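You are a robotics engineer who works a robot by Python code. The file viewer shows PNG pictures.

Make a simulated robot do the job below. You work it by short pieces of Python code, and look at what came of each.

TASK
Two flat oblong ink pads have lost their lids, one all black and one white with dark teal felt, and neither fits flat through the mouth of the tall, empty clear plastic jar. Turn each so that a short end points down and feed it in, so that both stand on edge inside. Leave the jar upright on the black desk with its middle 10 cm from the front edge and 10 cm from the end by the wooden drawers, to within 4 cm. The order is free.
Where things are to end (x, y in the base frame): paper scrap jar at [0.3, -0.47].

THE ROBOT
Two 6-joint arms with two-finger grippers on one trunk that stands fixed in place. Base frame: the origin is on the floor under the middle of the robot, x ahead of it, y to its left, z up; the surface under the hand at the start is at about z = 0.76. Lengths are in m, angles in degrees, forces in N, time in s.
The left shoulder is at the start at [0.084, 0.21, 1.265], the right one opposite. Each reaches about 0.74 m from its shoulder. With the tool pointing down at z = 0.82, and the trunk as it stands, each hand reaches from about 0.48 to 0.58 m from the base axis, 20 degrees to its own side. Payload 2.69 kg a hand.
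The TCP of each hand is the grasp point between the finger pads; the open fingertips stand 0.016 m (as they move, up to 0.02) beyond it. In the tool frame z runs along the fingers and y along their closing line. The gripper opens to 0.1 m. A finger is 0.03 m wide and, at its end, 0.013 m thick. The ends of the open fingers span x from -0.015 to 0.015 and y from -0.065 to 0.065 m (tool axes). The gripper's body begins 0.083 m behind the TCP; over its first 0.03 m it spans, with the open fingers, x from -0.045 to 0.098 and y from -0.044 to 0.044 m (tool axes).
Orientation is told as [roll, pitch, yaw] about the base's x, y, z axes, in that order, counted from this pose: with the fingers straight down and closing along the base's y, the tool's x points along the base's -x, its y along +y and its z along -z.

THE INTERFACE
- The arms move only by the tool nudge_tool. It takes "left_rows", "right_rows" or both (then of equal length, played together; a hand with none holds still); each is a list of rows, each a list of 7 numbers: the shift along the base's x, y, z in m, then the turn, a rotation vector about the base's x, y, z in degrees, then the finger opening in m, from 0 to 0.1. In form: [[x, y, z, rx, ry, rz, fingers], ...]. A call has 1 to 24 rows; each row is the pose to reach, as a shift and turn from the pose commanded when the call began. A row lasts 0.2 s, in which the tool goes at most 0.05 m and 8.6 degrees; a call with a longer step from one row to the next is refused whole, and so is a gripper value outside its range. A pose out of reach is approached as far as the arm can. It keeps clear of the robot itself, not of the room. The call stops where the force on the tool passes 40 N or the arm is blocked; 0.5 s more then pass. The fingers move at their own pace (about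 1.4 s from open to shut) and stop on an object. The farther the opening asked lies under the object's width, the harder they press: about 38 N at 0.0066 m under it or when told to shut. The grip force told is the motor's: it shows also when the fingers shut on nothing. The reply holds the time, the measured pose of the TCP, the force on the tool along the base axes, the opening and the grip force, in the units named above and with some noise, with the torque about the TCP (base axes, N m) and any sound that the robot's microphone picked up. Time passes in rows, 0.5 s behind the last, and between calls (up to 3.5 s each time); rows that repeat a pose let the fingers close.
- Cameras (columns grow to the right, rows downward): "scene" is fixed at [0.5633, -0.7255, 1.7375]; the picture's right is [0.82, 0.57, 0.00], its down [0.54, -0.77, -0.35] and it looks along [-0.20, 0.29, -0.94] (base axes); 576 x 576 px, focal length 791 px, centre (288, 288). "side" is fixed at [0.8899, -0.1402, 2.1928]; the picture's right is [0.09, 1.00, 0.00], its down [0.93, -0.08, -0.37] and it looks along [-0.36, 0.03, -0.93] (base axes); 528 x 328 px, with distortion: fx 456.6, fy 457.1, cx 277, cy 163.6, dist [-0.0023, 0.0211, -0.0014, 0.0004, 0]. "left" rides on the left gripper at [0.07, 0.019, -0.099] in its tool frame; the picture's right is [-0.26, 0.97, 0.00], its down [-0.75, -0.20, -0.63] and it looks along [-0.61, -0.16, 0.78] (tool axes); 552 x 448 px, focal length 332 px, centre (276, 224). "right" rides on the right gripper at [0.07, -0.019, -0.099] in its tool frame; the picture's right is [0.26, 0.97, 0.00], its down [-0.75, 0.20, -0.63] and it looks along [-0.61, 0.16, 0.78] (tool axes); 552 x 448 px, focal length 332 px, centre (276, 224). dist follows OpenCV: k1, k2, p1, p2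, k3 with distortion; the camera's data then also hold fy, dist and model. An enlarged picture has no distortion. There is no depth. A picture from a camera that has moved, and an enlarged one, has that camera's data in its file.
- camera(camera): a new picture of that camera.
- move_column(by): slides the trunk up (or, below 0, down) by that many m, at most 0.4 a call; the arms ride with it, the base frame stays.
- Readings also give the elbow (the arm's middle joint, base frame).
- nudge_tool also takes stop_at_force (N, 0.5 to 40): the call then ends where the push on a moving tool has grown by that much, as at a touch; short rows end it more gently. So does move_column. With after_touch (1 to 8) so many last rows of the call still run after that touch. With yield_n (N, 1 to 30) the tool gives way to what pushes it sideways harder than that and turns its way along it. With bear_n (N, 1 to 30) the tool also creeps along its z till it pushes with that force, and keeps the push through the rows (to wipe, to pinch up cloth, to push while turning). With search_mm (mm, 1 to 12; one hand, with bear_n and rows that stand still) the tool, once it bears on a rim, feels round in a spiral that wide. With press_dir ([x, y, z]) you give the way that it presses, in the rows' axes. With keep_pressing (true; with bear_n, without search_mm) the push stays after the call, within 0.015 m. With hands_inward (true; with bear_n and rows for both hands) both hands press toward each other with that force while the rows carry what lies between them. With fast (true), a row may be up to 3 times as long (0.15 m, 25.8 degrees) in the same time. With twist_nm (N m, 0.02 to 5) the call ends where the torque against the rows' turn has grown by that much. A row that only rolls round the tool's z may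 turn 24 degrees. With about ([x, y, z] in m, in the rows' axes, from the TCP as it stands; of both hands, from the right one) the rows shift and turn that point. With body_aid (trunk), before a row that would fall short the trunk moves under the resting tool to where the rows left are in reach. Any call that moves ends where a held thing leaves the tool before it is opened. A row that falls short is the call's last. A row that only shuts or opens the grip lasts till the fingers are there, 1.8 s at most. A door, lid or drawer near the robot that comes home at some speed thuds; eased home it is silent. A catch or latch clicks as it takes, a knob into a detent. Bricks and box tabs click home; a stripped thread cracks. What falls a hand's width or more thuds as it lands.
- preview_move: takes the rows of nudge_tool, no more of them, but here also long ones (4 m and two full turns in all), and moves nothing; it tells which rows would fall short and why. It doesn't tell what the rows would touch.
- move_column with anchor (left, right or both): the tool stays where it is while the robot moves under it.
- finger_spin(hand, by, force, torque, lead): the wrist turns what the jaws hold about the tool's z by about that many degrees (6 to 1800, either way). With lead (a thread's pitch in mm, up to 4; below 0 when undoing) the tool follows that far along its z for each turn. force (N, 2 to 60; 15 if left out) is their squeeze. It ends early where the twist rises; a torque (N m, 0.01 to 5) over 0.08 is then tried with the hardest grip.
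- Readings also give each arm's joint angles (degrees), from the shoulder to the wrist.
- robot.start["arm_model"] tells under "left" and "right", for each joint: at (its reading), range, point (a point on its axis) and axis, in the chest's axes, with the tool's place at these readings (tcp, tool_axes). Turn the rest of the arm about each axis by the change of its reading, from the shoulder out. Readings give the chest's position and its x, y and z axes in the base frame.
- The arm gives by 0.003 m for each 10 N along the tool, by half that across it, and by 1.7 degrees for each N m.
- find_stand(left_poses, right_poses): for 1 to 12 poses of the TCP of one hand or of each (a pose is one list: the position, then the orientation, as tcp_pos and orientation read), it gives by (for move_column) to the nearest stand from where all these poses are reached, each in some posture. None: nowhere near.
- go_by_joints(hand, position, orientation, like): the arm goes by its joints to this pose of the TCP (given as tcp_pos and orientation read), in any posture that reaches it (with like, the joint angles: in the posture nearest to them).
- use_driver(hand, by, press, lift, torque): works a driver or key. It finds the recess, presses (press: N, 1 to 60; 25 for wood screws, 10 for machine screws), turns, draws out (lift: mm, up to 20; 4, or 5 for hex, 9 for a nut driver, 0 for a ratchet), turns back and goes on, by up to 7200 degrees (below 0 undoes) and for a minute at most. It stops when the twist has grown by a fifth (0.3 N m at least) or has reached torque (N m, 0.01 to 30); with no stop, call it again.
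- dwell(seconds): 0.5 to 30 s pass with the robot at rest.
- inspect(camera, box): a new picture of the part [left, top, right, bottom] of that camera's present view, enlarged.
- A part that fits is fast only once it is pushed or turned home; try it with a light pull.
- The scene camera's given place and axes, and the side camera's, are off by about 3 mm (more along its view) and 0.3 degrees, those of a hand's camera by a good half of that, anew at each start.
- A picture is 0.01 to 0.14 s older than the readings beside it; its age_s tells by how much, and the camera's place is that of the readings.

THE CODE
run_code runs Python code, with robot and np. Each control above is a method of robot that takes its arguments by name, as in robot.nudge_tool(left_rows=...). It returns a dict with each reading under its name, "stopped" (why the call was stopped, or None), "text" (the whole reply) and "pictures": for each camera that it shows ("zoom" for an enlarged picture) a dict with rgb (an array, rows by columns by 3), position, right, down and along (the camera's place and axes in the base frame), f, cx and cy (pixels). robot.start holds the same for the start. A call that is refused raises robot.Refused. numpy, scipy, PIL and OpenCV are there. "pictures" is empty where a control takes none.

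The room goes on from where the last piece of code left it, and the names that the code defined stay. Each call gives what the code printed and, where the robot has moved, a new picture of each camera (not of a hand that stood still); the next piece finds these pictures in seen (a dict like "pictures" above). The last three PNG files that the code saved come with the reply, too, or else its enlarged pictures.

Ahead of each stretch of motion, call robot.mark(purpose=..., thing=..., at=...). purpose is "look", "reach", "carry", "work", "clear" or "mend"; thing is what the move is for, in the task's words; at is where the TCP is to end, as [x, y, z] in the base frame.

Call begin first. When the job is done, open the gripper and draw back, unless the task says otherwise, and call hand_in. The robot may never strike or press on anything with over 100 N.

Request:
begin()

```text
The code runs in /workdir/runs/start0.
clock: 0.0
left_tcp_pos: [0.5315, 0.383, 1.0102]
left_orientation: [-0.1, 0.0, 0.0]
left_wrist_force: [-1.2, 0.0, -0.8]
left_wrist_torque: [-0.01, -0.04, -0.02]
left_gripper_width: 0.0998
left_gripper_force: 0.1
left_joint angles: [49.5, 43.8, 0.0, 52.1, -145.2, 108.3, 168.4]
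left_elbow: [0.2995, 0.3768, 1.1617]
right_tcp_pos: [0.3468, -0.3887, 1.011]
right_orientation: [-0.1, 0.0, -0.1]
right_wrist_force: [0.3, -0.1, -0.2]
right_wrist_torque: [0.02, -0.03, 0.01]
right_gripper_width: 0.1001
right_gripper_force: 0.1
right_joint angles: [7.2, 63.8, 0.0, 129.8, 73.8, -111.8, 40.4]
right_elbow: [0.1253, -0.4675, 1.1361]
trunk travel left (down, up): [-0.816, 0.124]
chest position: [0.0004, 0.0004, 1.2582]
chest axes: [[1.0, -0.0004, -0.0002], [0.0004, 1.0, 0.0], [0.0002, 0.0, 1.0]]
at 0 s; pictures: scene, right, left, side
```

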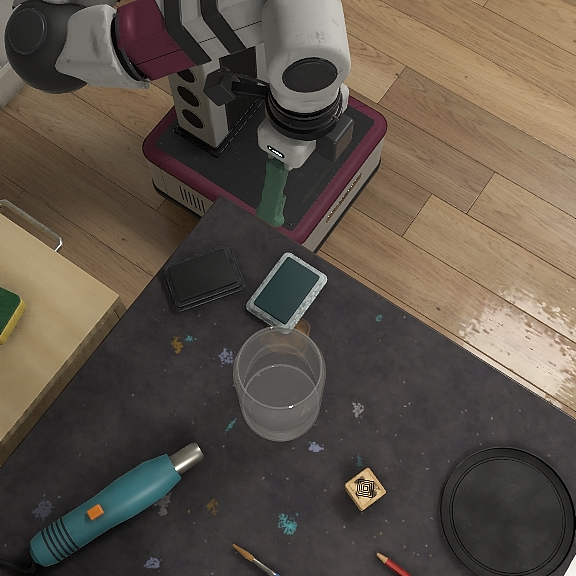

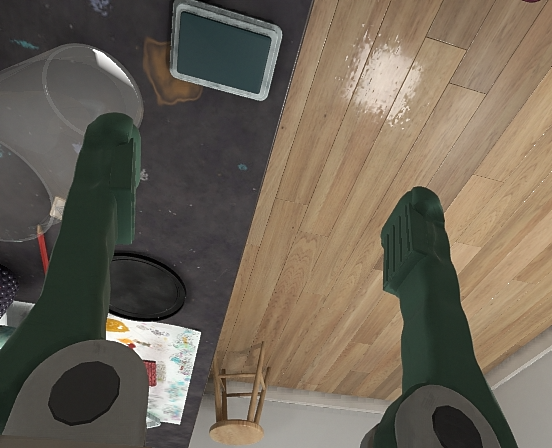

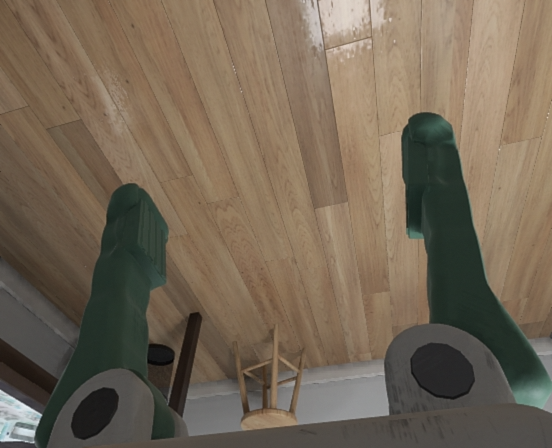

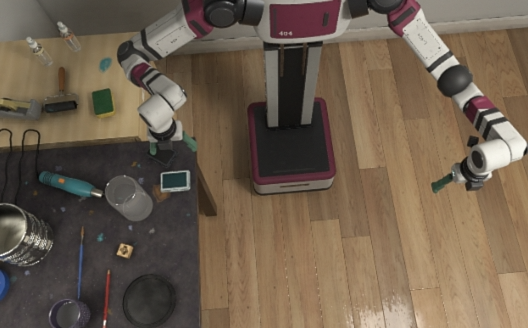

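```python
import numpy as np, json
from PIL import Image
print(robot.start.keys())
print(json.dumps(robot.start["arm_model"],default=str))
for k,p in robot.start['pictures'].items():
    print(k,{a:b for a,b in p.items() if a!='rgb'})
z1=robot.inspect(camera="scene",box=[150,230,260,340])
z2=robot.inspect(camera="scene",box=[230,235,340,345])
z3=robot.inspect(camera="scene",box=[210,310,350,450])
for z in (z1,z2,z3):
    p=z['pictures']['zoom'];print(p['rgb'].shape,{a:b for a,b in p.items() if a!='rgb'})
```

```text
dict_keys(['stopped', 'text', 'clock', 'left_tcp_pos', 'left_orientation', 'left_wrist_force', 'left_wrist_torque', 'left_gripper_width', 'left_gripper_force', 'left_joint angles', 'left_elbow', 'right_tcp_pos', 'right_orientation', 'right_wrist_force', 'right_wrist_torque', 'right_gripper_width', 'right_gripper_force', 'right_joint angles', 'right_elbow', 'trunk travel left (down, up)', 'chest position', 'chest axes', 'pictures', 'arm_model'])
{"left": {"at": [49.48, 43.82, 0.0, 52.12, -145.16, 108.28, 168.39], "range": [[-66.0, 170.0], [-23.0, 147.0], [0.0, 0.0], [2.0, 144.0], [-164.0, 164.0], [-115.0, 115.0], [-172.0, 172.0]], "point": [[0.0698, 0.148, 0.0001], [0.0842, 0.2103, 0.0064], [0.1429, 0.2621, -0.03], [0.2976, 0.3767, -0.0951], [0.3714, 0.4079, -0.0929], [0.5317, 0.3827, -0.0426], [0.5317, 0.3827, -0.0976]], "axis": [[0.0, -0.9553, -0.2955], [0.6496, -0.2246, 0.7263], [0.0, 0.0, 0.0], [0.3408, -0.768, -0.5423], [-0.93, -0.191, -0.3139], [-0.2012, 0.9796, -0.0001], [-0.0002, 0.0, 1.0]], "slides": [false, false, false, false, false, false, false], "tcp": [0.5318, 0.3827, -0.2476], "tool_axes": [[-1.0, 0.0, -0.0002], [0.0, 1.0, 0.0], [0.0002, 0.0, -1.0]]}, "right": {"at": [7.17, 63.82, 0.0, 129.77, 73.82, -111.76, 40.42], "range": [[-66.0, 170.0],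 [-23.0, 147.0], [0.0, 0.0], [2.0, 144.0], [-164.0, 164.0], [-115.0, 115.0], [-172.0, 172.0]], "point": [[0.0698, -0.148, 0.0001], [0.0722, -0.2122, 0.0002], [0.0796, -0.2895, -0.0374], [0.1242, -0.4688, -0.1219], [0.1968, -0.4419, -0.1011], [0.3469, -0.389, -0.0418], [0.3469, -0.389, -0.0968]], "axis": [[0.0, -0.9553, 0.2955], [-0.9922, -0.0369, -0.1194], [0.0, 0.0, 0.0], [-0.0909, -0.4429, 0.8919], [0.7077, 0.6014, 0.3708], [0.6476, -0.762, 0.0], [0.0, 0.0001, -1.0]], "slides": [false, false, false, false, false, false, false], "tcp": [0.3469, -0.389, -0.2468], "tool_axes": [[-1.0, 0.0011, 0.0], [0.0011, 1.0, 0.0001], [0.0, 0.0001, -1.0]]}}
scene {'position': array([ 0.5633, -0.7255,  1.7375]), 'right': array([0.8204, 0.5717, 0.    ]), 'down': array([ 0.5355, -0.7685, -0.3502]), 'along': array([-0.2002,  0.2874, -0.9367]), 'f': 791.3, 'cx': 288.0, 'cy': 288.0, 'age_s': 0.103}
right {'position': array([ 0.2772, -0.4072,  1.1101]), 'right': array([-0.2561,  0.9667,  0.    ]), 'down': array([0.7507, 0.1989, 0.6301]), 'along': array([ 0.6091,  0.1614, -0.7765]), 'f': 331.8, 'cx': 276.0, 'cy': 224.0, 'age_s': 0.114}
left {'position': array([0.4628, 0.4021, 1.1084]), 'right': array([ 2.582e-01,  9.661e-01, -1.000e-04]), 'down': array([ 0.751 , -0.2007,  0.629 ]), 'along': array([ 0.6077, -0.1626, -0.7774]), 'f': 331.8, 'cx': 276.0, 'cy': 224.0, 'age_s': 0.117}
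side {'position': array([ 0.8899, -0.1402,  2.1928]), 'right': array([0.0897, 0.996 , 0.    ]), 'down': array([ 0.9267, -0.0835, -0.3664]), 'along': array([-0.3649,  0.0329, -0.9305]), 'f': 456.6, 'cx': 277.0, 'cy': 163.6, 'fy': 457.1, 'dist': array([-0.0023,  0.0211, -0.0014,  0.0004,  0.    ]), 'model': 'radial', 'age_s': 0.125}
(576, 576, 3) {'position': array([ 0.5633, -0.7255,  1.7375]), 'right': array([0.8204, 0.5717, 0.    ]), 'down': array([ 0.5355, -0.7685, -0.3502]), 'along': array([-0.2002,  0.2874, -0.9367]), 'f': 4143.4, 'cx': 722.6, 'cy': 303.7, 'age_s': 0.103}
(576, 576, 3) {'position': array([ 0.5633, -0.7255,  1.7375]), 'right': array([0.8204, 0.5717, 0.    ]), 'down': array([ 0.5355, -0.7685, -0.3502]), 'along': array([-0.2002,  0.2874, -0.9367]), 'f': 4143.4, 'cx': 303.7, 'cy': 277.5, 'age_s': 0.103}
(576, 576, 3) {'position': array([ 0.5633, -0.7255,  1.7375]), 'right': array([0.8204, 0.5717, 0.    ]), 'down': array([ 0.5355, -0.7685, -0.3502]), 'along': array([-0.2002,  0.2874, -0.9367]), 'f': 3255.5, 'cx': 320.9, 'cy': -90.5, 'age_s': 0.103}
at 0 s; pictures: 002_zoom.png, 003_zoom.png, 004_zoom.png
```

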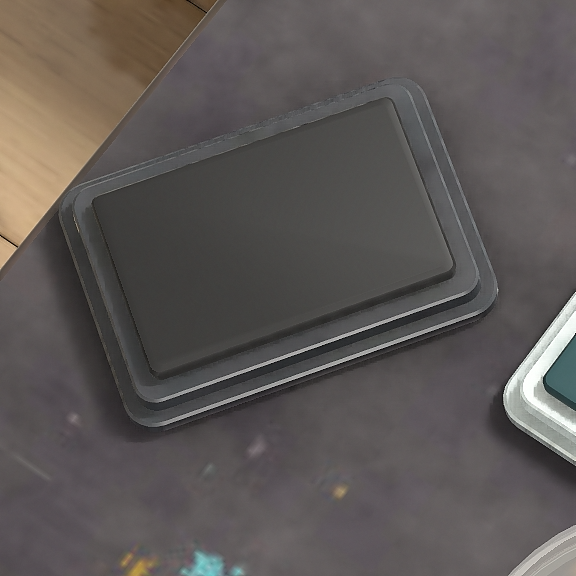

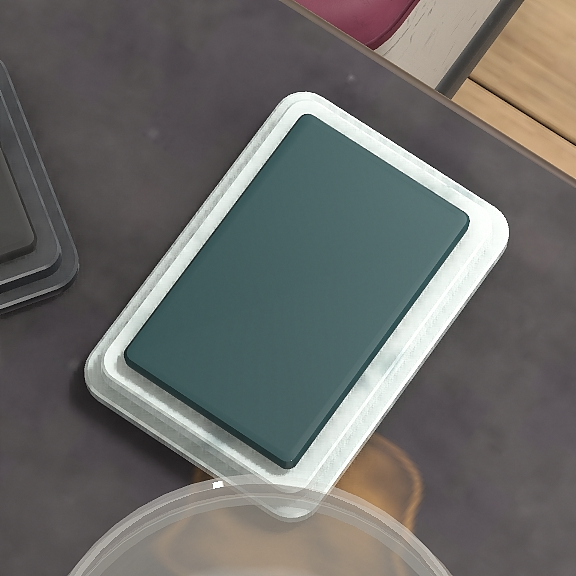

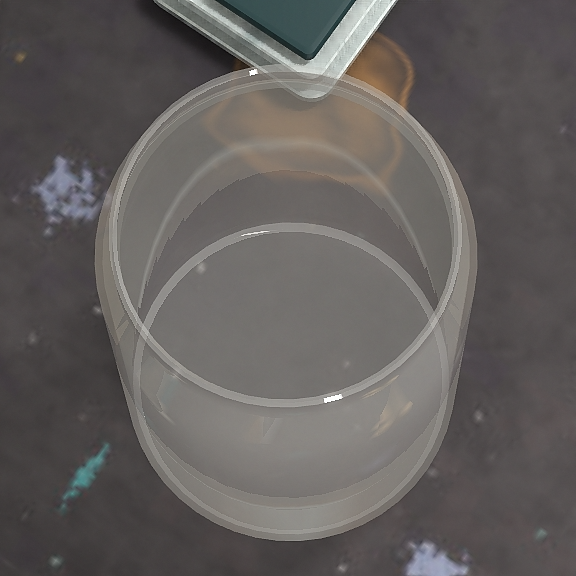

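```python
Z={}
Z['sb']=z1['pictures']['zoom'];Z['sw']=z2['pictures']['zoom'];Z['sj']=z3['pictures']['zoom']
Z['rw']=robot.inspect(camera="right",box=[160,0,300,120])['pictures']['zoom']
Z['rj']=robot.inspect(camera="right",box=[0,20,230,250])['pictures']['zoom']
Z['side']=robot.inspect(camera="side",box=[95,130,205,230])['pictures']['zoom']
for k in ('rw','rj','side'):
    p=Z[k];print(p['rgb'].shape,{a:b for a,b in p.items() if a!='rgb'})
```

```text
(448, 552, 3) {'position': array([ 0.2772, -0.4072,  1.1101]), 'right': array([-0.2561,  0.9667,  0.    ]), 'down': array([0.7507, 0.1989, 0.6301]), 'along': array([ 0.6091,  0.1614, -0.7765]), 'f': 1238.6, 'cx': 447.7, 'cy': 836.3, 'age_s': 0.114}
(448, 552, 3) {'position': array([ 0.2772, -0.4072,  1.1101]), 'right': array([-0.2561,  0.9667,  0.    ]), 'down': array([0.7507, 0.1989, 0.6301]), 'along': array([ 0.6091,  0.1614, -0.7765]), 'f': 646.2, 'cx': 537.6, 'cy': 397.4, 'age_s': 0.114}
(328, 528, 3) {'position': array([ 0.8899, -0.1402,  2.1928]), 'right': array([0.0897, 0.996 , 0.    ]), 'down': array([ 0.9267, -0.0835, -0.3664]), 'along': array([-0.3649,  0.0329, -0.9305]), 'f': 1498.5, 'cx': 680.8, 'cy': 110.0, 'age_s': 0.125}
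at 0 s; pictures: 005_zoom.png, 006_zoom.png, 007_zoom.png
```

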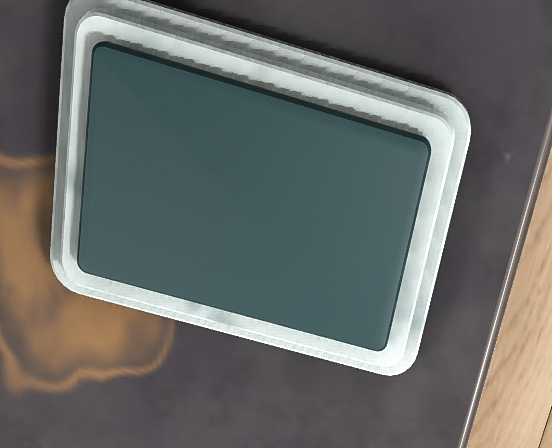

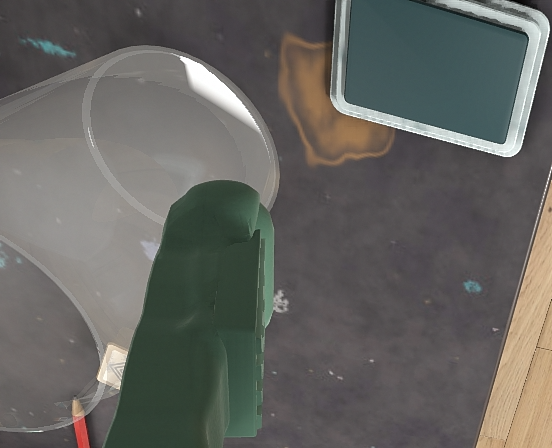

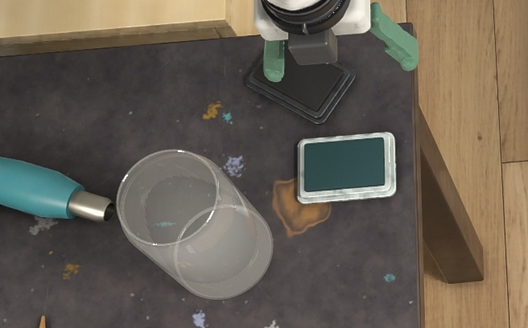

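```python
def ray(p,u,v):
    d=p['along']+p['right']*(u-p['cx'])/p['f']+p['down']*(v-p['cy'])/p.get('fy',p['f'])
    return np.array(p['position']),d/np.linalg.norm(d)
def onz(p,u,v,z):
    o,d=ray(p,u,v);return o+d*(z-o[2])/d[2]
def proj(p,X):
    X=np.atleast_2d(X)-p['position'];z=X@p['along']
    return np.stack([p['cx']+p['f']*(X@p['right'])/z,p['cy']+p.get('fy',p['f'])*(X@p['down'])/z],1)
def tri(obs):
    A=np.zeros((3,3));b=np.zeros(3)
    for p,u,v in obs:
        o,d=ray(p,u,v);M=np.eye(3)-np.outer(d,d);A+=M;b+=M@o
    X=np.linalg.solve(A,b)
    return X,[round(float(np.linalg.norm(np.cross(X-ray(p,u,v)[0],ray(p,u,v)[1]))),4) for p,u,v in obs]
np.set_printoptions(precision=4,suppress=True)
sw,rw,sd,sb,sj,rj=Z['sw'],Z['rw'],Z['side'],Z['sb'],Z['sj'],Z['rj']
S=robot.start['pictures']
print('felt corners')
print(tri([(sw,305,112),(rw,431,143),(sd,383,138)]))
print(tri([(sw,470,214),(rw,384,353),(sd,384,184)]))
print(tri([(sw,291,463),(rw,79,270),(sd,304,191)]))
print(tri([(sw,124,353),(rw,95,44),(sd,304,143)]))
print('teal spot',tri([(S['scene'],378.5,317.5),(rj,472,286),(sd,390,278)]))
print('teal spot2',tri([(sj,85,476),(rj,48,47)]))
print('desk corner',onz(S['scene'],220,196,0.76),onz(sd,412,24,0.76))
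print('front edge',onz(S['scene'],574,418,0.76),onz(sd,422,326,0.76),onz(sw,576,185,.76),onz(rw,462,446,.76))
print('end edge',onz(S['scene'],0,467,0.76),onz(sd,0,57,0.76),onz(sb,0,280,.76))
```

```text
felt corners
(array([ 0.3342, -0.394 ,  0.7726]), [0.0025, 0.0022, 0.0022])
(array([ 0.3844, -0.3937,  0.7751]), [0.0026, 0.0024, 0.0024])
(array([ 0.3846, -0.4729,  0.7759]), [0.002, 0.0024, 0.0026])
(array([ 0.3343, -0.473 ,  0.7766]), [0.0015, 0.0023, 0.0023])
teal spot (array([ 0.4769, -0.3928,  0.759 ]), [0.0028, 0.003, 0.0028])
teal spot2 (array([ 0.4003, -0.6165,  0.7645]), [0.0008, 0.0008])
desk corner [ 0.2    -0.3681  0.76  ] [ 0.2059 -0.3623  0.76  ]
front edge [ 0.7445 -0.3639  0.76  ] [ 0.5303 -0.3604  0.76  ] [ 0.3968 -0.3655  0.76  ] [ 0.4099 -0.3677  0.76  ]
end edge [ 0.1999 -0.8164  0.76  ] [ 0.2053 -0.7908  0.76  ] [ 0.2011 -0.5246  0.76  ]
at 0 s; pictures: none, as the robot has not moved
```

```python
import cv2
def big(p,box,s,name,gamma=1.0):
    im=p['rgb'][box[1]:box[3],box[0]:box[2]].astype(float)
    im=(255*(im/255)**gamma).astype(np.uint8)
    im=cv2.resize(im,None,fx=s,fy=s,interpolation=cv2.INTER_CUBIC)
    Image.fromarray(im).save(name)
big(sb,(30,50,530,460),2,'a.png',0.7)
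big(sw,(60,70,540,540),2,'b.png',1.3)
big(sj,(70,40,510,560),2,'c.png',1.0)
```

```text
at 0 s; pictures: a.png, b.png, c.png
```

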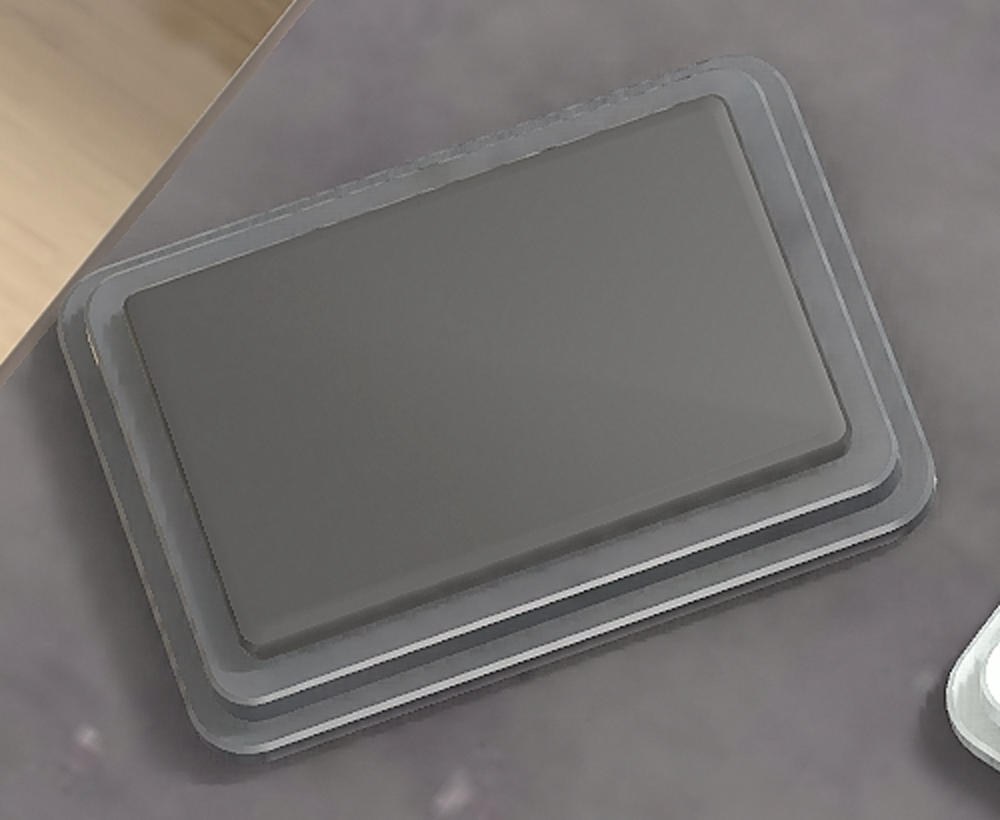

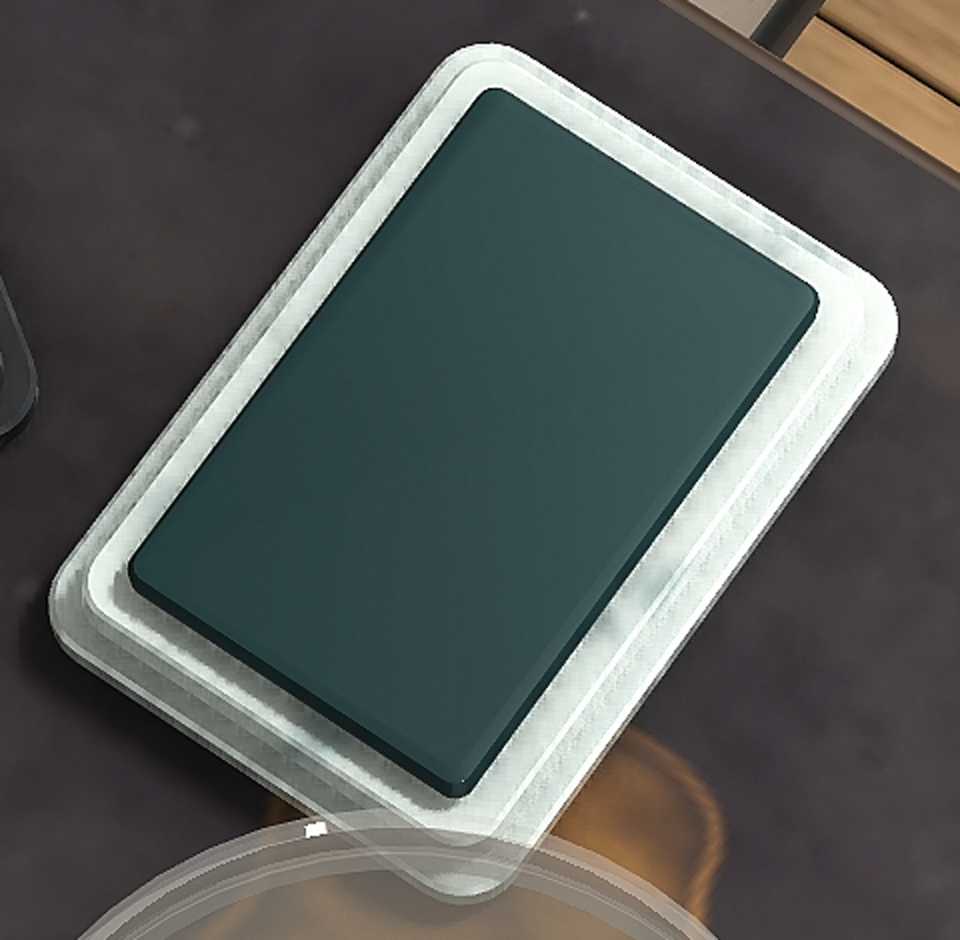

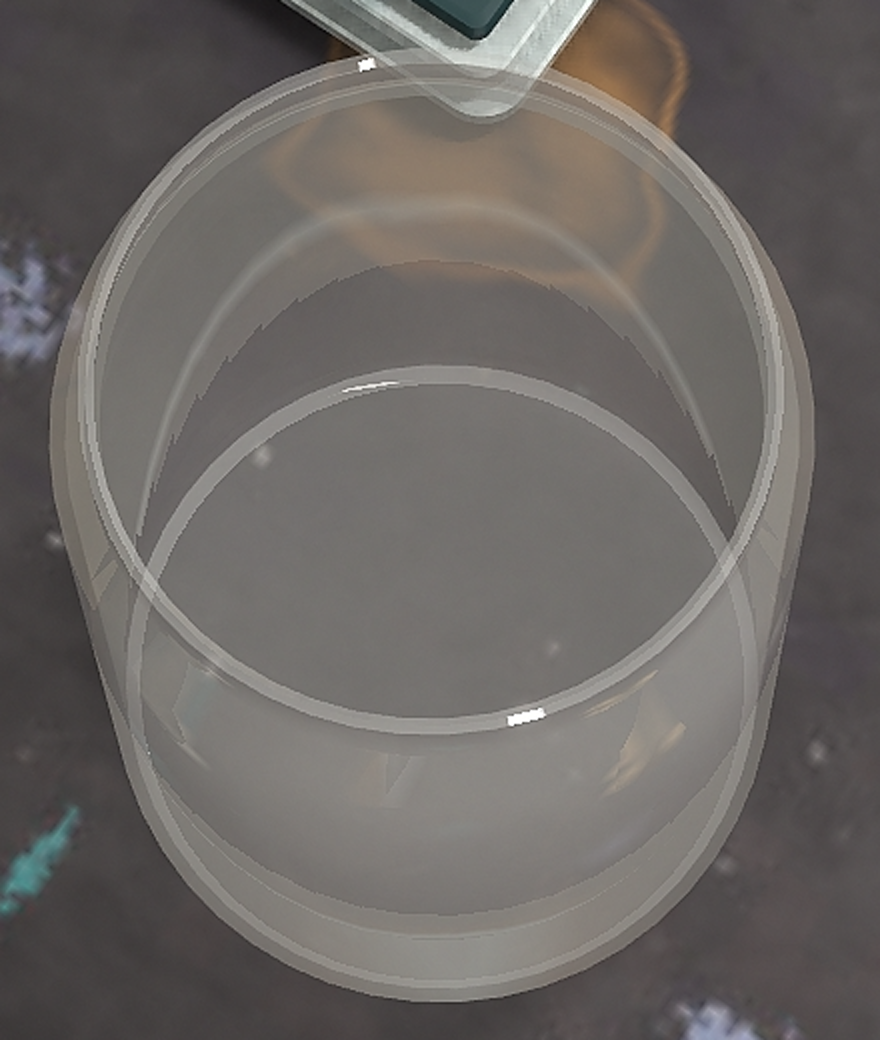

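```python
from scipy.optimize import least_squares
def fitrect(p,edges,z):
    # edges: long1,long2,short1,short2 lists of pixels
    P=[np.array([onz(p,u,v,z)[:2] for u,v in e]) for e in edges]
    d=P[0][-1]-P[0][0];d2=P[1][-1]-P[1][0]
    if d@d2<0:d2=-d2
    d=d+d2;d/=np.linalg.norm(d);n=np.array([-d[1],d[0]])
    a,b=(P[0]@n).mean(),(P[1]@n).mean();c,e=(P[2]@d).mean(),(P[3]@d).mean()
    return n*(a+b)/2+d*(c+e)/2,abs(c-e),abs(a-b),np.degrees(np.arctan2(d[1],d[0]))
A=lambda L:[(30+u/2,50+v/2) for u,v in L]
B=lambda L:[(60+u/2,70+v/2) for u,v in L]
C=lambda L:[(70+u/2,40+v/2) for u,v in L]
print('black base',fitrect(sb,[A([(100,268),(700,62)]),A([(280,749),(890,531)]),A([(62,345),(185,695)]),A([(795,100),(928,455)])],0.768))
print('black felt',fitrect(sb,[A([(140,291),(705,97)]),A([(270,643),(830,443)]),A([(125,320),(238,630)]),A([(730,110),(848,420)])],0.777))
print('white base',fitrect(sw,[B([(62,562),(440,65)]),B([(520,870),(890,355)]),B([(80,658),(420,880)]),B([(530,55),(875,280)])],0.768))
print('white felt',fitrect(sw,[B([(135,555),(475,100)]),B([(472,775),(815,312)]),B([(140,587),(445,780)]),B([(515,93),(810,285)])],0.777))
print('white base r',fitrect(rw,[[(150,1),(440,88)],[(80,294),(380,373)],[(65,20),(51,255)],[(469,140),(418,355)]],0.768))
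print('white felt r',fitrect(rw,[[(110,47),(420,139)],[(90,274),(375,350)],[(93,60),(79,260)],[(429,155),(386,340)]],0.777))
def fitc(p,pts,z):
    P=np.array([onz(p,u,v,z)[:2] for u,v in pts])
    r=least_squares(lambda q:np.linalg.norm(P-q[:2],axis=1)-q[2],[*P.mean(0),.04])
    return r.x,np.abs(r.fun).max()
rim_o=C([(78,390),(432,48),(785,385),(432,734),(180,148),(680,145),(185,645),(685,635)])
rim_i=C([(93,390),(432,64),(770,385),(432,718),(155,582),(722,562)])
bot=C([(440,365),(128,690),(758,690),(440,989)])
boti=C([(440,384),(142,690),(745,690),(440,980)])
for z in (0.9,0.91,0.92,0.93,0.94):
    print(z,fitc(sj,rim_o,z),fitc(sj,rim_i,z),fitc(sd,[(117,198),(170,150),(221,196),(168,245)],z), fitc(rj,[(0,236),(60,276),(95,325),(106,370),(85,414),(20,432)],z))
print(fitc(sj,bot,0.763),fitc(sj,boti,0.763))
print(fitc(sd,[(175,251),(222,204),(272,250),(225,298)],.763))
print(fitc(rj,[(83,112),(100,68),(150,50),(200,66),(250,116),(275,175),(110,183),(160,224)],.763))
```

```text
black base (array([ 0.2561, -0.48  ]), np.float64(0.0970374336823005), np.float64(0.06888294338205608), np.float64(55.73730197897496))
black felt (array([ 0.2555, -0.4795]), np.float64(0.07968818785400197), np.float64(0.04991408054321311), np.float64(55.76139376481187))
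white base (array([ 0.3585, -0.434 ]), np.float64(0.0977229884146621), np.float64(0.06912669094371948), np.float64(90.12477401551887))
white felt (array([ 0.3581, -0.4334]), np.float64(0.07964278468294572), np.float64(0.05063265024701602), np.float64(89.99480163675997))
white base r (array([ 0.3584, -0.4356]), np.float64(0.09727462805627951), np.float64(0.06912826727050791), np.float64(90.20283754086148))
white felt r (array([ 0.3591, -0.4358]), np.float64(0.07919788134211186), np.float64(0.05057702225255778), np.float64(90.0948494985505))
0.9 (array([ 0.4289, -0.5489,  0.047 ]), np.float64(0.0003829177449323068)) (array([ 0.429 , -0.5488,  0.0448]), np.float64(0.0002685556958295157)) (array([ 0.4256, -0.5641,  0.0463]), np.float64(0.0007732170545246622)) (array([ 0.4659, -0.5888,  0.0537]), np.float64(0.0013285811729037075))
0.91 (array([ 0.4305, -0.551 ,  0.0464]), np.float64(0.0003783455927764967)) (array([ 0.4306, -0.5509,  0.0442]), np.float64(0.00026534906063605673)) (array([ 0.4292, -0.5609,  0.0459]), np.float64(0.0007672361047398671)) (array([ 0.4569, -0.5801,  0.0511]), np.float64(0.0012653455147987533))
0.92 (array([ 0.4321, -0.5531,  0.0459]), np.float64(0.0003737734405299467)) (array([ 0.4322, -0.553 ,  0.0437]), np.float64(0.0002621424254616797)) (array([ 0.4328, -0.5576,  0.0455]), np.float64(0.0007612551550092023)) (array([ 0.448 , -0.5715,  0.0486]), np.float64(0.0012021098568658836))
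0.93 (array([ 0.4337, -0.5552,  0.0453]), np.float64(0.0003692012883917267)) (array([ 0.4338, -0.5552,  0.0431]), np.float64(0.00025893579021993296)) (array([ 0.4364, -0.5543,  0.0452]), np.float64(0.0007552742060084397)) (array([ 0.439 , -0.5629,  0.046 ]), np.float64(0.0011388741991378987))
0.94 (array([ 0.4353, -0.5573,  0.0447]), np.float64(0.00036462913620409487)) (array([ 0.4354, -0.5573,  0.0426]), np.float64(0.0002557291550317267)) (array([ 0.44  , -0.551 ,  0.0448]), np.float64(0.0007492932562906673)) (array([ 0.43  , -0.5542,  0.0435]), np.float64(0.0010756385410813293))
(array([ 0.434 , -0.5555,  0.0479]), np.float64(7.007484533205072e-05)) (array([ 0.4346, -0.5561,  0.0457]), np.float64(2.183011338641877e-05))
(array([ 0.4373, -0.5535,  0.0483]), np.float64(0.00037336030994326863))
(array([ 0.4363, -0.5605,  0.0475]), np.float64(0.0018327346693588972))
at 0 s; pictures: none, as the robot has not moved
```

```python
Z['f1']=robot.inspect(camera="right",box=[340,170,500,330])['pictures']['zoom']
Z['f2']=robot.inspect(camera="right",box=[30,100,190,260])['pictures']['zoom']
Z['f3']=robot.inspect(camera="scene",box=[200,70,370,240])['pictures']['zoom']
```

```text
at 0 s; pictures: 008_zoom.png, 009_zoom.png, 010_zoom.png
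```

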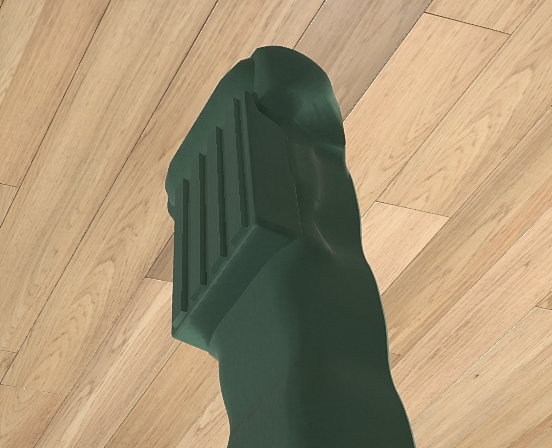

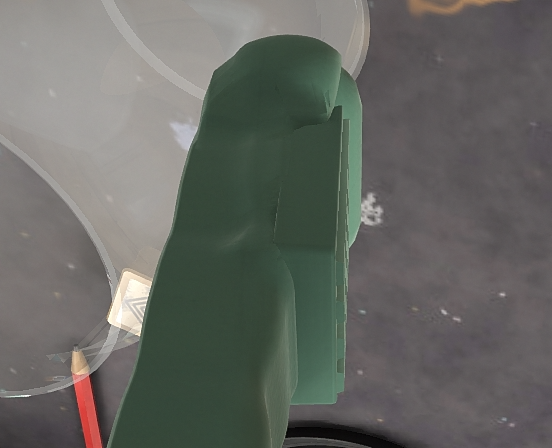

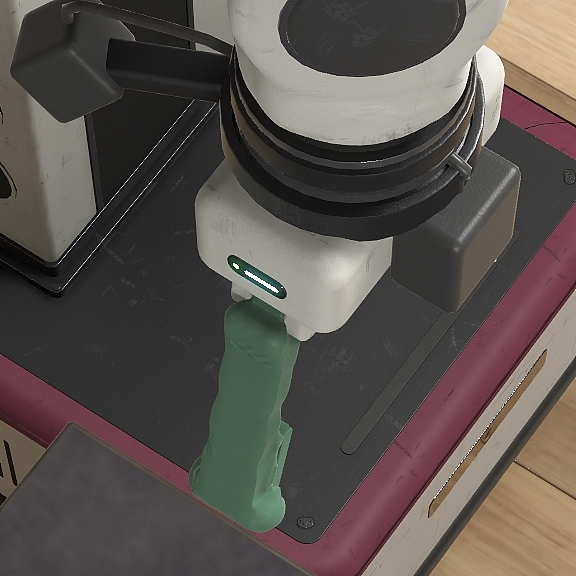

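```python
Z['f4']=robot.inspect(camera="side",box=[420,135,528,205])['pictures']['zoom']
Z['f5']=robot.inspect(camera="side",box=[125,105,225,170])['pictures']['zoom']
Z['f6']=robot.inspect(camera="side",box=[100,60,360,240])['pictures']['zoom']
```

```text
at 0 s; pictures: 011_zoom.png, 012_zoom.png, 013_zoom.png
```

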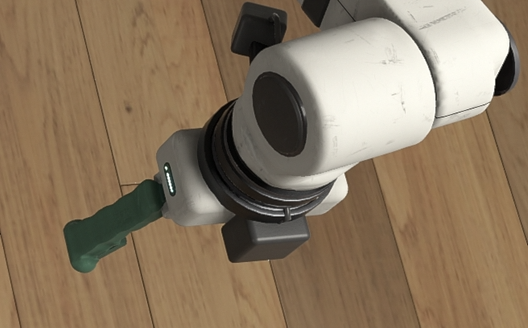

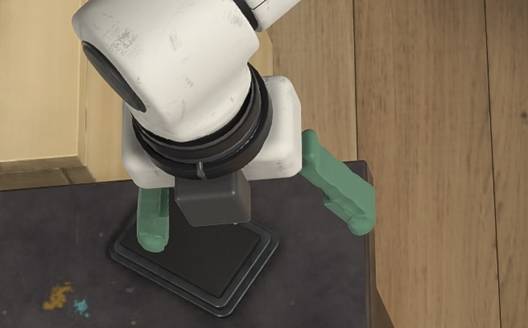

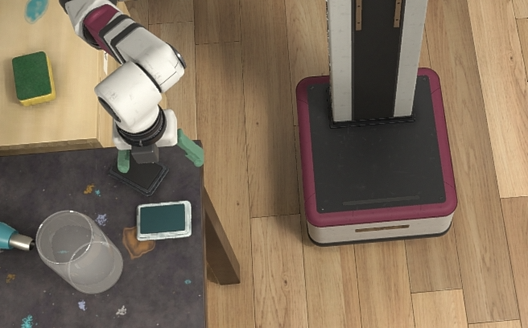

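```python
from scipy.spatial.transform import Rotation as Rot, Slerp
R0=np.diag([-1.,1,-1])
def ori2R(o): return Rot.from_euler('xyz',o,degrees=True).as_matrix()@R0
def R2ori(R): return Rot.from_matrix(R@R0).as_euler('xyz',degrees=True)
st=robot.start
Rr=ori2R(st['right_orientation']);pr=np.array(st['right_tcp_pos'])
def totool(p,R,t,mirror=False):
    q=dict(p);M=np.diag([1,-1,1]) if mirror else np.eye(3)
    q['position']=M@R.T@(p['position']-t)
    for k in('right','down','along'):q[k]=M@R.T@p[k]
    return q
f1=totool(Z['f1'],Rr,pr);f2=totool(Z['f2'],Rr,pr,True)
print(f1['position'])
print('pad tip near',tri([(f1,252,93),(f2,338,106)]))
print('pad root near',tri([(f1,259,221),(f2,334,249)]))
print('pad root far',tri([(f1,173,337),(f2,336,403)]))
print('pad root near back',tri([(f1,301,236),(f2,274,243)]))
print('tip',tri([(f1,285,47),(f2,285,35)]))
g1=totool(S['right'],Rr,pr);g2=totool(S['right'],Rr,pr,True)
print('pivot',tri([(g1,457,432),(g2,84,392)]))
Rl=ori2R(st['left_orientation']);pl=np.array(st['left_tcp_pos'])
h1=totool(S['left'],Rl,pl);h2=totool(S['left'],Rl,pl,True)
print('pivot l',tri([(h1,442,370),(h2,95,413)]))
print('lug top l',tri([(h1,440,324),(h2,115,369)]))
# outline of finger on plane x=const
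def onx(p,u,v,x):
    o,d=ray(p,u,v);return o+d*(x-o[0])/d[0]
for u,v in [(437,195),(443,222),(450,255),(460,285),(463,335),(480,385),(492,420)]:
    print('outer',onx(g1,u,v,0.007))
for u,v in [(87,127),(75,165),(60,230),(45,285),(25,320),(0,350)]:
    print('outer2',onx(g2,u,v,0.007))
f3=totool(Z['f3'],Rr,pr)
for u,v in [(252,312),(248,350),(240,420),(235,500),(235,520),(257,277)]:
    print('scene back',onx(f3,u,v,0.0))
```

```text
[ 0.0696 -0.0188 -0.0991]
pad tip near (array([0.0083, 0.0545, 0.0105]), [0.0001, 0.0001])
pad root near (array([ 0.0076,  0.0458, -0.018 ]), [0.0002, 0.0002])
pad root far (array([-0.015 ,  0.0459, -0.0176]), [0.0001, 0.0001])
pad root near back (array([ 0.0071,  0.0516, -0.0184]), [0.0002, 0.0002])
tip (array([0.0072, 0.0676, 0.0291]), [0.0002, 0.0002])
pivot (array([ 0.0079,  0.0348, -0.0742]), [0.0001, 0.0001])
pivot l (array([ 0.0129,  0.0311, -0.0721]), [0.0, 0.0])
lug top l (array([ 0.0074,  0.0352, -0.0605]), [0.0003, 0.0003])
outer [0.007  0.0733 0.0252]
outer [0.007  0.0668 0.0037]
outer [ 0.007   0.0605 -0.0166]
outer [ 0.007   0.0575 -0.0307]
outer [ 0.007   0.0491 -0.0497]
outer [ 0.007   0.0469 -0.063 ]
outer [ 0.007   0.0456 -0.0706]
outer2 [0.007  0.0707 0.0131]
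outer2 [ 0.007   0.0641 -0.011 ]
outer2 [ 0.007   0.0553 -0.0384]
outer2 [ 0.007   0.0507 -0.0544]
outer2 [ 0.007   0.05   -0.0626]
outer2 [ 0.007   0.0507 -0.0687]
scene back [ 0.     -0.0479 -0.0894]
scene back [ 0.     -0.0502 -0.0719]
scene back [ 0.     -0.0552 -0.0381]
scene back [ 0.     -0.0593  0.0077]
scene back [ 0.     -0.0598  0.021 ]
scene back [-0.     -0.0452 -0.1041]
at 0 s; pictures: none, as the robot has not moved
```

```python
AM=robot.start['arm_model']['right']
q0=np.array(AM['at']);RNG=np.array(AM['range']);PT=np.array(AM['point']);AX=np.array(AM['axis'])
IDX=[0,1,3,4,5,6]
def fk(q,cz=1.2582,pts=False):
    R=np.eye(3);t=np.zeros(3);P=[]
    for i in range(7):
        P.append(R@PT[i]+t+[0,0,cz])
        if i==2:continue
        Ri=Rot.from_rotvec(AX[i]/np.linalg.norm(AX[i])*np.radians(q[i]-q0[i])).as_matrix()
        t=R@(PT[i]-Ri@PT[i])+t;R=R@Ri
    p=R@np.array(AM['tcp'])+t+[0,0,cz];Rt=R@np.array(AM['tool_axes']).T
    return (p,Rt,np.array(P)) if pts else (p,Rt)
def ik(p,R,qi,cz=1.2582):
    def f(x):
        q=np.zeros(7);q[IDX]=x;a,b=fk(q,cz)
        return np.r_[(a-p)*1000,Rot.from_matrix(b@R.T).as_rotvec()*200]
    r=least_squares(f,np.clip(qi[IDX],RNG[IDX,0]+1e-3,RNG[IDX,1]-1e-3),bounds=(RNG[IDX,0],RNG[IDX,1]),max_nfev=60)
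    q=np.zeros(7);q[IDX]=r.x
    return q,np.linalg.norm(r.fun)
rng=np.random.default_rng(0)
def ikall(p,R,cz=1.2582,n=14):
    out=[]
    for k in range(n):
        qi=q0 if k==0 else rng.uniform(RNG[:,0],RNG[:,1])
        q,e=ik(np.array(p),R,qi,cz)
        if e<0.5 and not any(np.abs(q-o).max()<2 for o in out):out.append(q)
    return out
def Rzx(z,x):
    z=np.array(z,float);z/=np.linalg.norm(z);x=np.array(x,float);x-=z*(x@z);x/=np.linalg.norm(x)
    return np.stack([x,np.cross(z,x),z],1)
np.set_printoptions(precision=3,suppress=True,linewidth=150)
for cz in (1.258,1.18):
  for x in (0.27,0.36):
    for yaw in (0,25):
      for s in (1,-1):
        z=[np.sin(np.radians(yaw)),-np.cos(np.radians(yaw)),0]
        R=Rzx(z,[s,0,0])
        print(cz,x,yaw,s,[np.round(q).astype(int).tolist() for q in ikall([x,-0.34,0.769],R,cz,8)])
```

```text
1.258 0.27 0 1 [[26, -6, 0, 8, 96, 99, 58]]
1.258 0.27 0 -1 [[9, -8, 0, 42, 86, 98, -141]]
1.258 0.27 25 1 [[-7, -5, 0, 32, -117, -82, -114], [-11, -12, 0, 63, 62, 73, 39]]
1.258 0.27 25 -1 [[-7, -5, 0, 32, -117, -82, 66]]
1.258 0.36 0 1 []
1.258 0.36 0 -1 []
1.258 0.36 25 1 [[9, -8, 0, 42, 71, 78, 40]]
1.258 0.36 25 -1 []
1.18 0.27 0 1 [[-9, -15, 0, 86, 74, 89, 12]]
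1.18 0.27 0 -1 [[-5, -11, 0, 55, -100, -95, 40]]
1.18 0.27 25 1 [[-25, -19, 0, 96, 62, 57, 21], [-22, -9, 0, 70, -119, -69, -135]]
1.18 0.27 25 -1 [[-22, -9, 0, 70, -119, -69, 45], [-25, -19, 0, 96, 62, 57, -159]]
1.18 0.36 0 1 [[12, -8, 0, 65, 83, 97, 14], [16, -7, 0, 30, -90, -99, -135]]
1.18 0.36 0 -1 [[16, -7, 0, 30, -90, -99, 45], [12, -8, 0, 65, 83, 97, -166]]
1.18 0.36 25 1 [[-8, -13, 0, 86, 72, 64, 13], [-5, -6, 0, 56, -112, -73, -140]]
1.18 0.36 25 -1 [[-5, -6, 0, 56, -112, -73, 40]]
at 0 s; pictures: none, as the robot has not moved
```

```python
def Rpinch(psi,pitch=0):
    a=np.radians(psi);b=np.radians(pitch)
    return Rzx([np.sin(a)*np.cos(b),-np.cos(a)*np.cos(b),-np.sin(b)],[-np.cos(a),-np.sin(a),0])
qp=np.array([-5,-11,0,55,-100,-95,40.])
for cz in (1.258,1.23,1.2,1.17,1.14):
    print(cz)
    for nm,p,R,qi in [('jar top',[0.434,-0.556,1.03],ori2R([0,0,0]),q0),('jar in',[0.434,-0.556,0.88],ori2R([0,0,0]),q0),
        ('white',[0.3585,-0.434,0.78],ori2R([0,0,-90]),q0),('black',[0.256,-0.48,0.78],ori2R([0,0,56]),q0),('jar end',[0.3,-0.47,0.98],ori2R([0,0,0]),q0),
        ('pinch36',[0.36,-0.335,0.769],Rpinch(0),qp),('pre36',[0.36,-0.29,0.769],Rpinch(0),qp),
        ('pinch30',[0.30,-0.335,0.769],Rpinch(0),qp),('pre30',[0.30,-0.29,0.769],Rpinch(0),qp),('pinch36 15',[0.35,-0.335,0.769],Rpinch(15),qp)]:
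        q,e=ik(np.array(p),R,qi,cz);print('   ',nm,np.round(q),round(e,1))
P=[[0.434,-0.556,1.03,0,0,0],[0.434,-0.556,0.88,0,0,0],[0.3585,-0.434,0.78,0,0,-90],[0.256,-0.48,0.78,0,0,56],[0.36,-0.335,0.769,*R2ori(Rpinch(0))],[0.36,-0.29,0.769,*R2ori(Rpinch(0))]]
print(robot.find_stand(right_poses=[[float(a) for a in p] for p in P])['text'])
```

```text
1.258
    jar top [  34.   59.    0.   69.   53. -111.   -9.] 0.0
    jar in [ 34.  46.   0.  43.  40. -88. -22.] 0.0
    white [  6.  30.   0.  83.  30. -89.  88.] 0.0
    black [-14.  41.   0.  95.  41. -81. -57.] 0.0
    jar end [-19.  89.   0. 122.  80. -75.  28.] 0.0
    pinch36 [ 25.  -7.   0.   2. -84. -92.  65.] 32.4
    pre36 [ 25. -11.   0.   2. -84. -95.  65.] 38.2
    pinch30 [ 19.  -8.   0.   2. -85. -96.  71.] 13.5
    pre30 [  19.  -13.    0.    2.  -85. -100.   71.] 19.6
    pinch36 15 [ 19.  -6.   0.   2. -99. -89.  70.] 11.9
1.23
    jar top [  37.   61.    0.   70.   55. -115.   -8.] 0.0
    jar in [ 32.  48.   0.  52.  42. -94. -18.] 0.0
    white [  5.  33.   0.  90.  33. -94.  91.] 0.0
    black [-16.  46.   0. 102.  45. -83. -52.] 0.0
    jar end [-30. 112.   0. 122.  94. -53.  28.] 2.3
    pinch36 [ 26.  -7.   0.   2. -83. -96.  64.] 15.7
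    pre36 [ 27. -12.   0.   2. -83. -99.  64.] 21.7
    pinch30 [ 14.  -8.   0.  15. -88. -99.  62.] 0.0
    pre30 [  21.  -13.    0.    2.  -84. -104.   69.] 2.2
    pinch36 15 [  12.   -6.    0.   19. -102.  -90.   59.] 0.0
1.2
    jar top [  36.   66.    0.   73.   61. -115.   -5.] 9.2
    jar in [ 31.  51.   0.  59.  45. -99. -15.] 0.0
    white [  4.  36.   0.  96.  37. -99.  95.] 0.0
    black [-19.  52.   0. 108.  50. -84. -47.] 0.0
    jar end [-24. 114.   0. 120. 101. -59.  25.] 13.1
    pinch36 [  24.   -7.    0.   11.  -85. -100.   57.] 0.0
    pre36 [  29.  -12.    0.    2.  -82. -103.   62.] 4.3
    pinch30 [  5.  -9.   0.  38. -95. -98.  47.] 0.0
    pre30 [   8.  -14.    0.   32.  -96. -103.   51.] 0.0
    pinch36 15 [   4.   -7.    0.   40. -105.  -86.   46.] 0.0
1.17
    jar top [  36.   70.    0.   77.   66. -115.   -2.] 18.0
    jar in [  31.   54.    0.   63.   48. -103.  -13.] 0.0
    white [   4.   40.    0.  102.   41. -103.   99.] 0.0
    black [-21.  60.   0. 114.  56. -82. -42.] 0.0
    jar end [-19. 116.   0. 118. 107. -66.  22.] 21.3
    pinch36 [ 14.  -8.   0.  35. -91. -99.  41.] 0.0
    pre36 [  18.  -13.    0.   28.  -92. -104.   45.] 0.0
    pinch30 [ -0. -10.   0.  52. -98. -96.  37.] 0.0
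    pre30 [   2.  -16.    0.   48. -101. -101.   40.] 0.0
    pinch36 15 [  -1.   -9.    0.   54. -106.  -83.   37.] 0.0
1.14
    jar top [  36.   74.    0.   80.   72. -115.    1.] 26.1
    jar in [  32.   57.    0.   66.   51. -107.  -11.] 0.0
    white [   4.   45.    0.  108.   47. -106.  104.] 0.0
    black [-25.  70.   0. 118.  63. -78. -36.] 0.0
    jar end [-13. 117.   0. 116. 112. -73.  20.] 27.0
    pinch36 [ 10.  -9.   0.  49. -95. -98.  31.] 0.0
    pre36 [  12.  -14.    0.   44.  -97. -103.   34.] 0.0
    pinch30 [  -3.  -12.    0.   63. -101.  -94.   29.] 0.0
    pre30 [  -2.  -18.    0.   59. -106.  -98.   32.] 0.0
    pinch36 15 [  -4.  -10.    0.   65. -107.  -80.   29.] 0.0
by: None
at 0 s; pictures: scene, side
```

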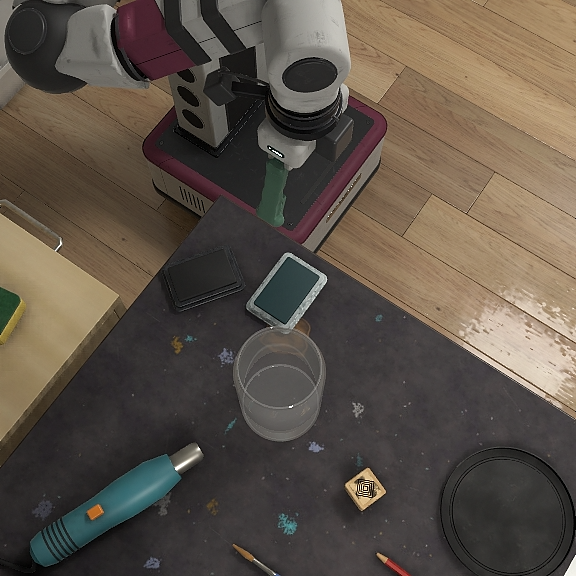

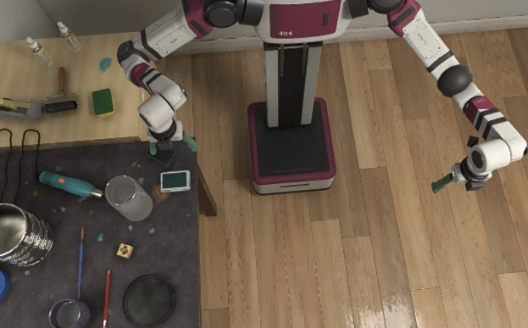

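```python
def fs(P):
    r=robot.find_stand(right_poses=[[float(a) for a in p] for p in P]);return r.get('by')
for psi in (0,15,30,45):
    for x in (0.26,0.30,0.36,0.42):
        R=Rpinch(psi);p=np.array([x,-0.345,0.769])
        print(psi,x,fs([[*p,*R2ori(R)]]),fs([[*p,*R2ori(R)],[*(p-0.04*R[:,2]),*R2ori(R)]]),fs([[*p,*R2ori(R)],[*(p-0.04*R[:,2]),*R2ori(R)],[0.434,-0.556,1.03,0,0,psi]]))
```

```text
0 0.26 -0.6 -0.6 None
0 0.3 -0.5 -0.6 None
0 0.36 -0.2 -0.5 None
0 0.42 -0.3 -0.4 None
15 0.26 -0.6 -0.7 None
15 0.3 -0.1 -0.6 None
15 0.36 -0.5 -0.6 None
15 0.42 -0.2 -0.6 -0.1
30 0.26 -0.1 0.0 0.0
30 0.3 -0.1 0.0 0.0
30 0.36 -0.1 -0.6 None
30 0.42 -0.2 -0.6 -0.1
45 0.26 -0.1 -0.1 -0.1
45 0.3 -0.1 -0.1 -0.1
45 0.36 -0.1 -0.1 -0.1
45 0.42 -0.2 -0.1 -0.1
at 0 s; pictures: scene, side
```

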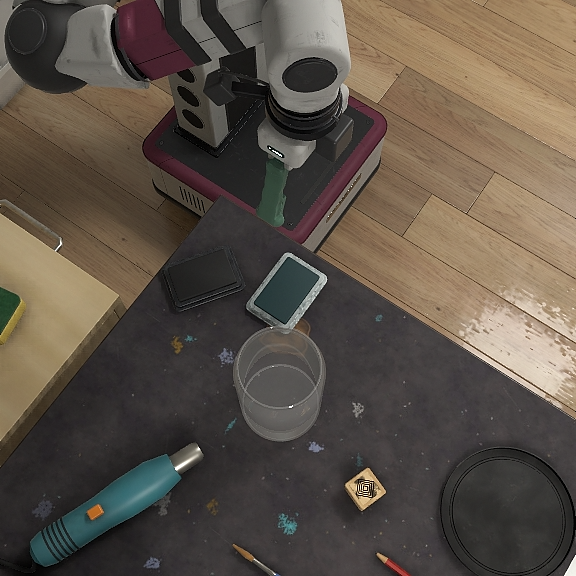

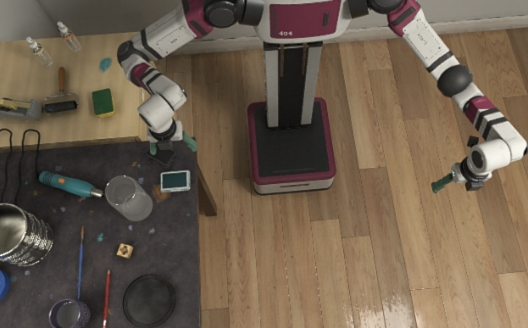

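```python
print('drawer corner',tri([(S['scene'],119,295),(sd,225,20)]))
print('sponge',tri([(S['scene'],20,295),(Z['f6'],46,52)]),tri([(S['scene'],20,295),(Z['f6'],52,94)]))
def row(p,R,g,p0,Rb):
    return [*map(float,np.array(p)-p0),*map(float,np.degrees(Rot.from_matrix(R@Rb.T).as_rotvec())),float(g)]
def prev(ps,p0=pr,Rb=Rr):
    return robot.preview_move(right_rows=[row(p,R,0.06,p0,Rb) for p,R in ps])
for psi,p in [(15,[0.27,-0.345]),(20,[0.26,-0.345]),(25,[0.26,-0.345]),(30,[0.26,-0.345]),(30,[0.30,-0.345]),(45,[0.2,-0.36]),(70,[0.175,-0.39]),(90,[0.175,-0.41])]:
    R=Rpinch(psi);p=np.array([*p,0.769])
    r=prev([(p+[0,0,0.06],ori2R([0,0,psi])),(p-0.03*R[:,2]+[0,0,0.04],Rpinch(psi,45)),(p-0.035*R[:,2],R),(p,R)])
    print(psi,p,r['text'])
```

```text
drawer corner (array([ 0.177, -0.56 ,  0.753]), [0.0024, 0.0024])
sponge (array([ 0.077, -0.633,  0.844]), [0.0335, 0.0335]) (array([ 0.088, -0.638,  0.782]), [0.0049, 0.0049])
15 [ 0.27  -0.345  0.769] right hand would fall short: row 2, 3, 4 (row 2: the arm would meet the robot's body; short by 0.015 m and 19.0 degrees; another posture of the arm reaches the last pose; with body_aid the robot looks for a place from which the rows are in reach)
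20 [ 0.26  -0.345  0.769] right hand would fall short: row 2, 3, 4 (row 2: the arm would meet the robot's body; short by 0.017 m and 21.0 degrees; another posture of the arm reaches the last pose; with body_aid the robot looks for a place from which the rows are in reach)
25 [ 0.26  -0.345  0.769] right hand would fall short: row 2, 3, 4 (row 2: the arm would meet the robot's body; short by 0.017 m and 21.0 degrees; another posture of the arm reaches the last pose; with body_aid the robot looks for a place from which the rows are in reach)
30 [ 0.26  -0.345  0.769] right hand would fall short: row 2, 3, 4 (row 2: the arm would meet the robot's body; short by 0.016 m and 20.0 degrees; another posture of the arm reaches the last pose; with body_aid the robot looks for a place from which the rows are in reach)
30 [ 0.3   -0.345  0.769] right hand would fall short: row 1, 2, 3, 4 (row 1: joint 5 at its end (1 is at the shoulder); short by 0.133 m and 21.0 degrees; another posture of the arm reaches the last pose; with body_aid the robot looks for a place from which the rows are in reach)
45 [ 0.2   -0.36   0.769] right hand would fall short: row 2, 3, 4 (row 2: the arm would meet the robot's body; short by 0.014 m and 18.0 degrees; another posture of the arm reaches the last pose; with body_aid the robot looks for a place from which the rows are in reach)
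70 [ 0.175 -0.39   0.769] right hand would fall short: row 3, 4 (row 3: the arm can't take that pose from this posture; short by 0.036 m and 43.0 degrees; another posture of the arm reaches the last pose; with body_aid the robot looks for a place from which the rows are in reach)
90 [ 0.175 -0.41   0.769] right hand would fall short: row 3, 4 (row 3: the arm can't take that pose from this posture; short by 0.035 m and 43.0 degrees; the last pose is in reach with the trunk moved by -0.05 m; with body_aid the robot looks for a place from which the rows are in reach)
at 0 s; pictures: scene, side
```

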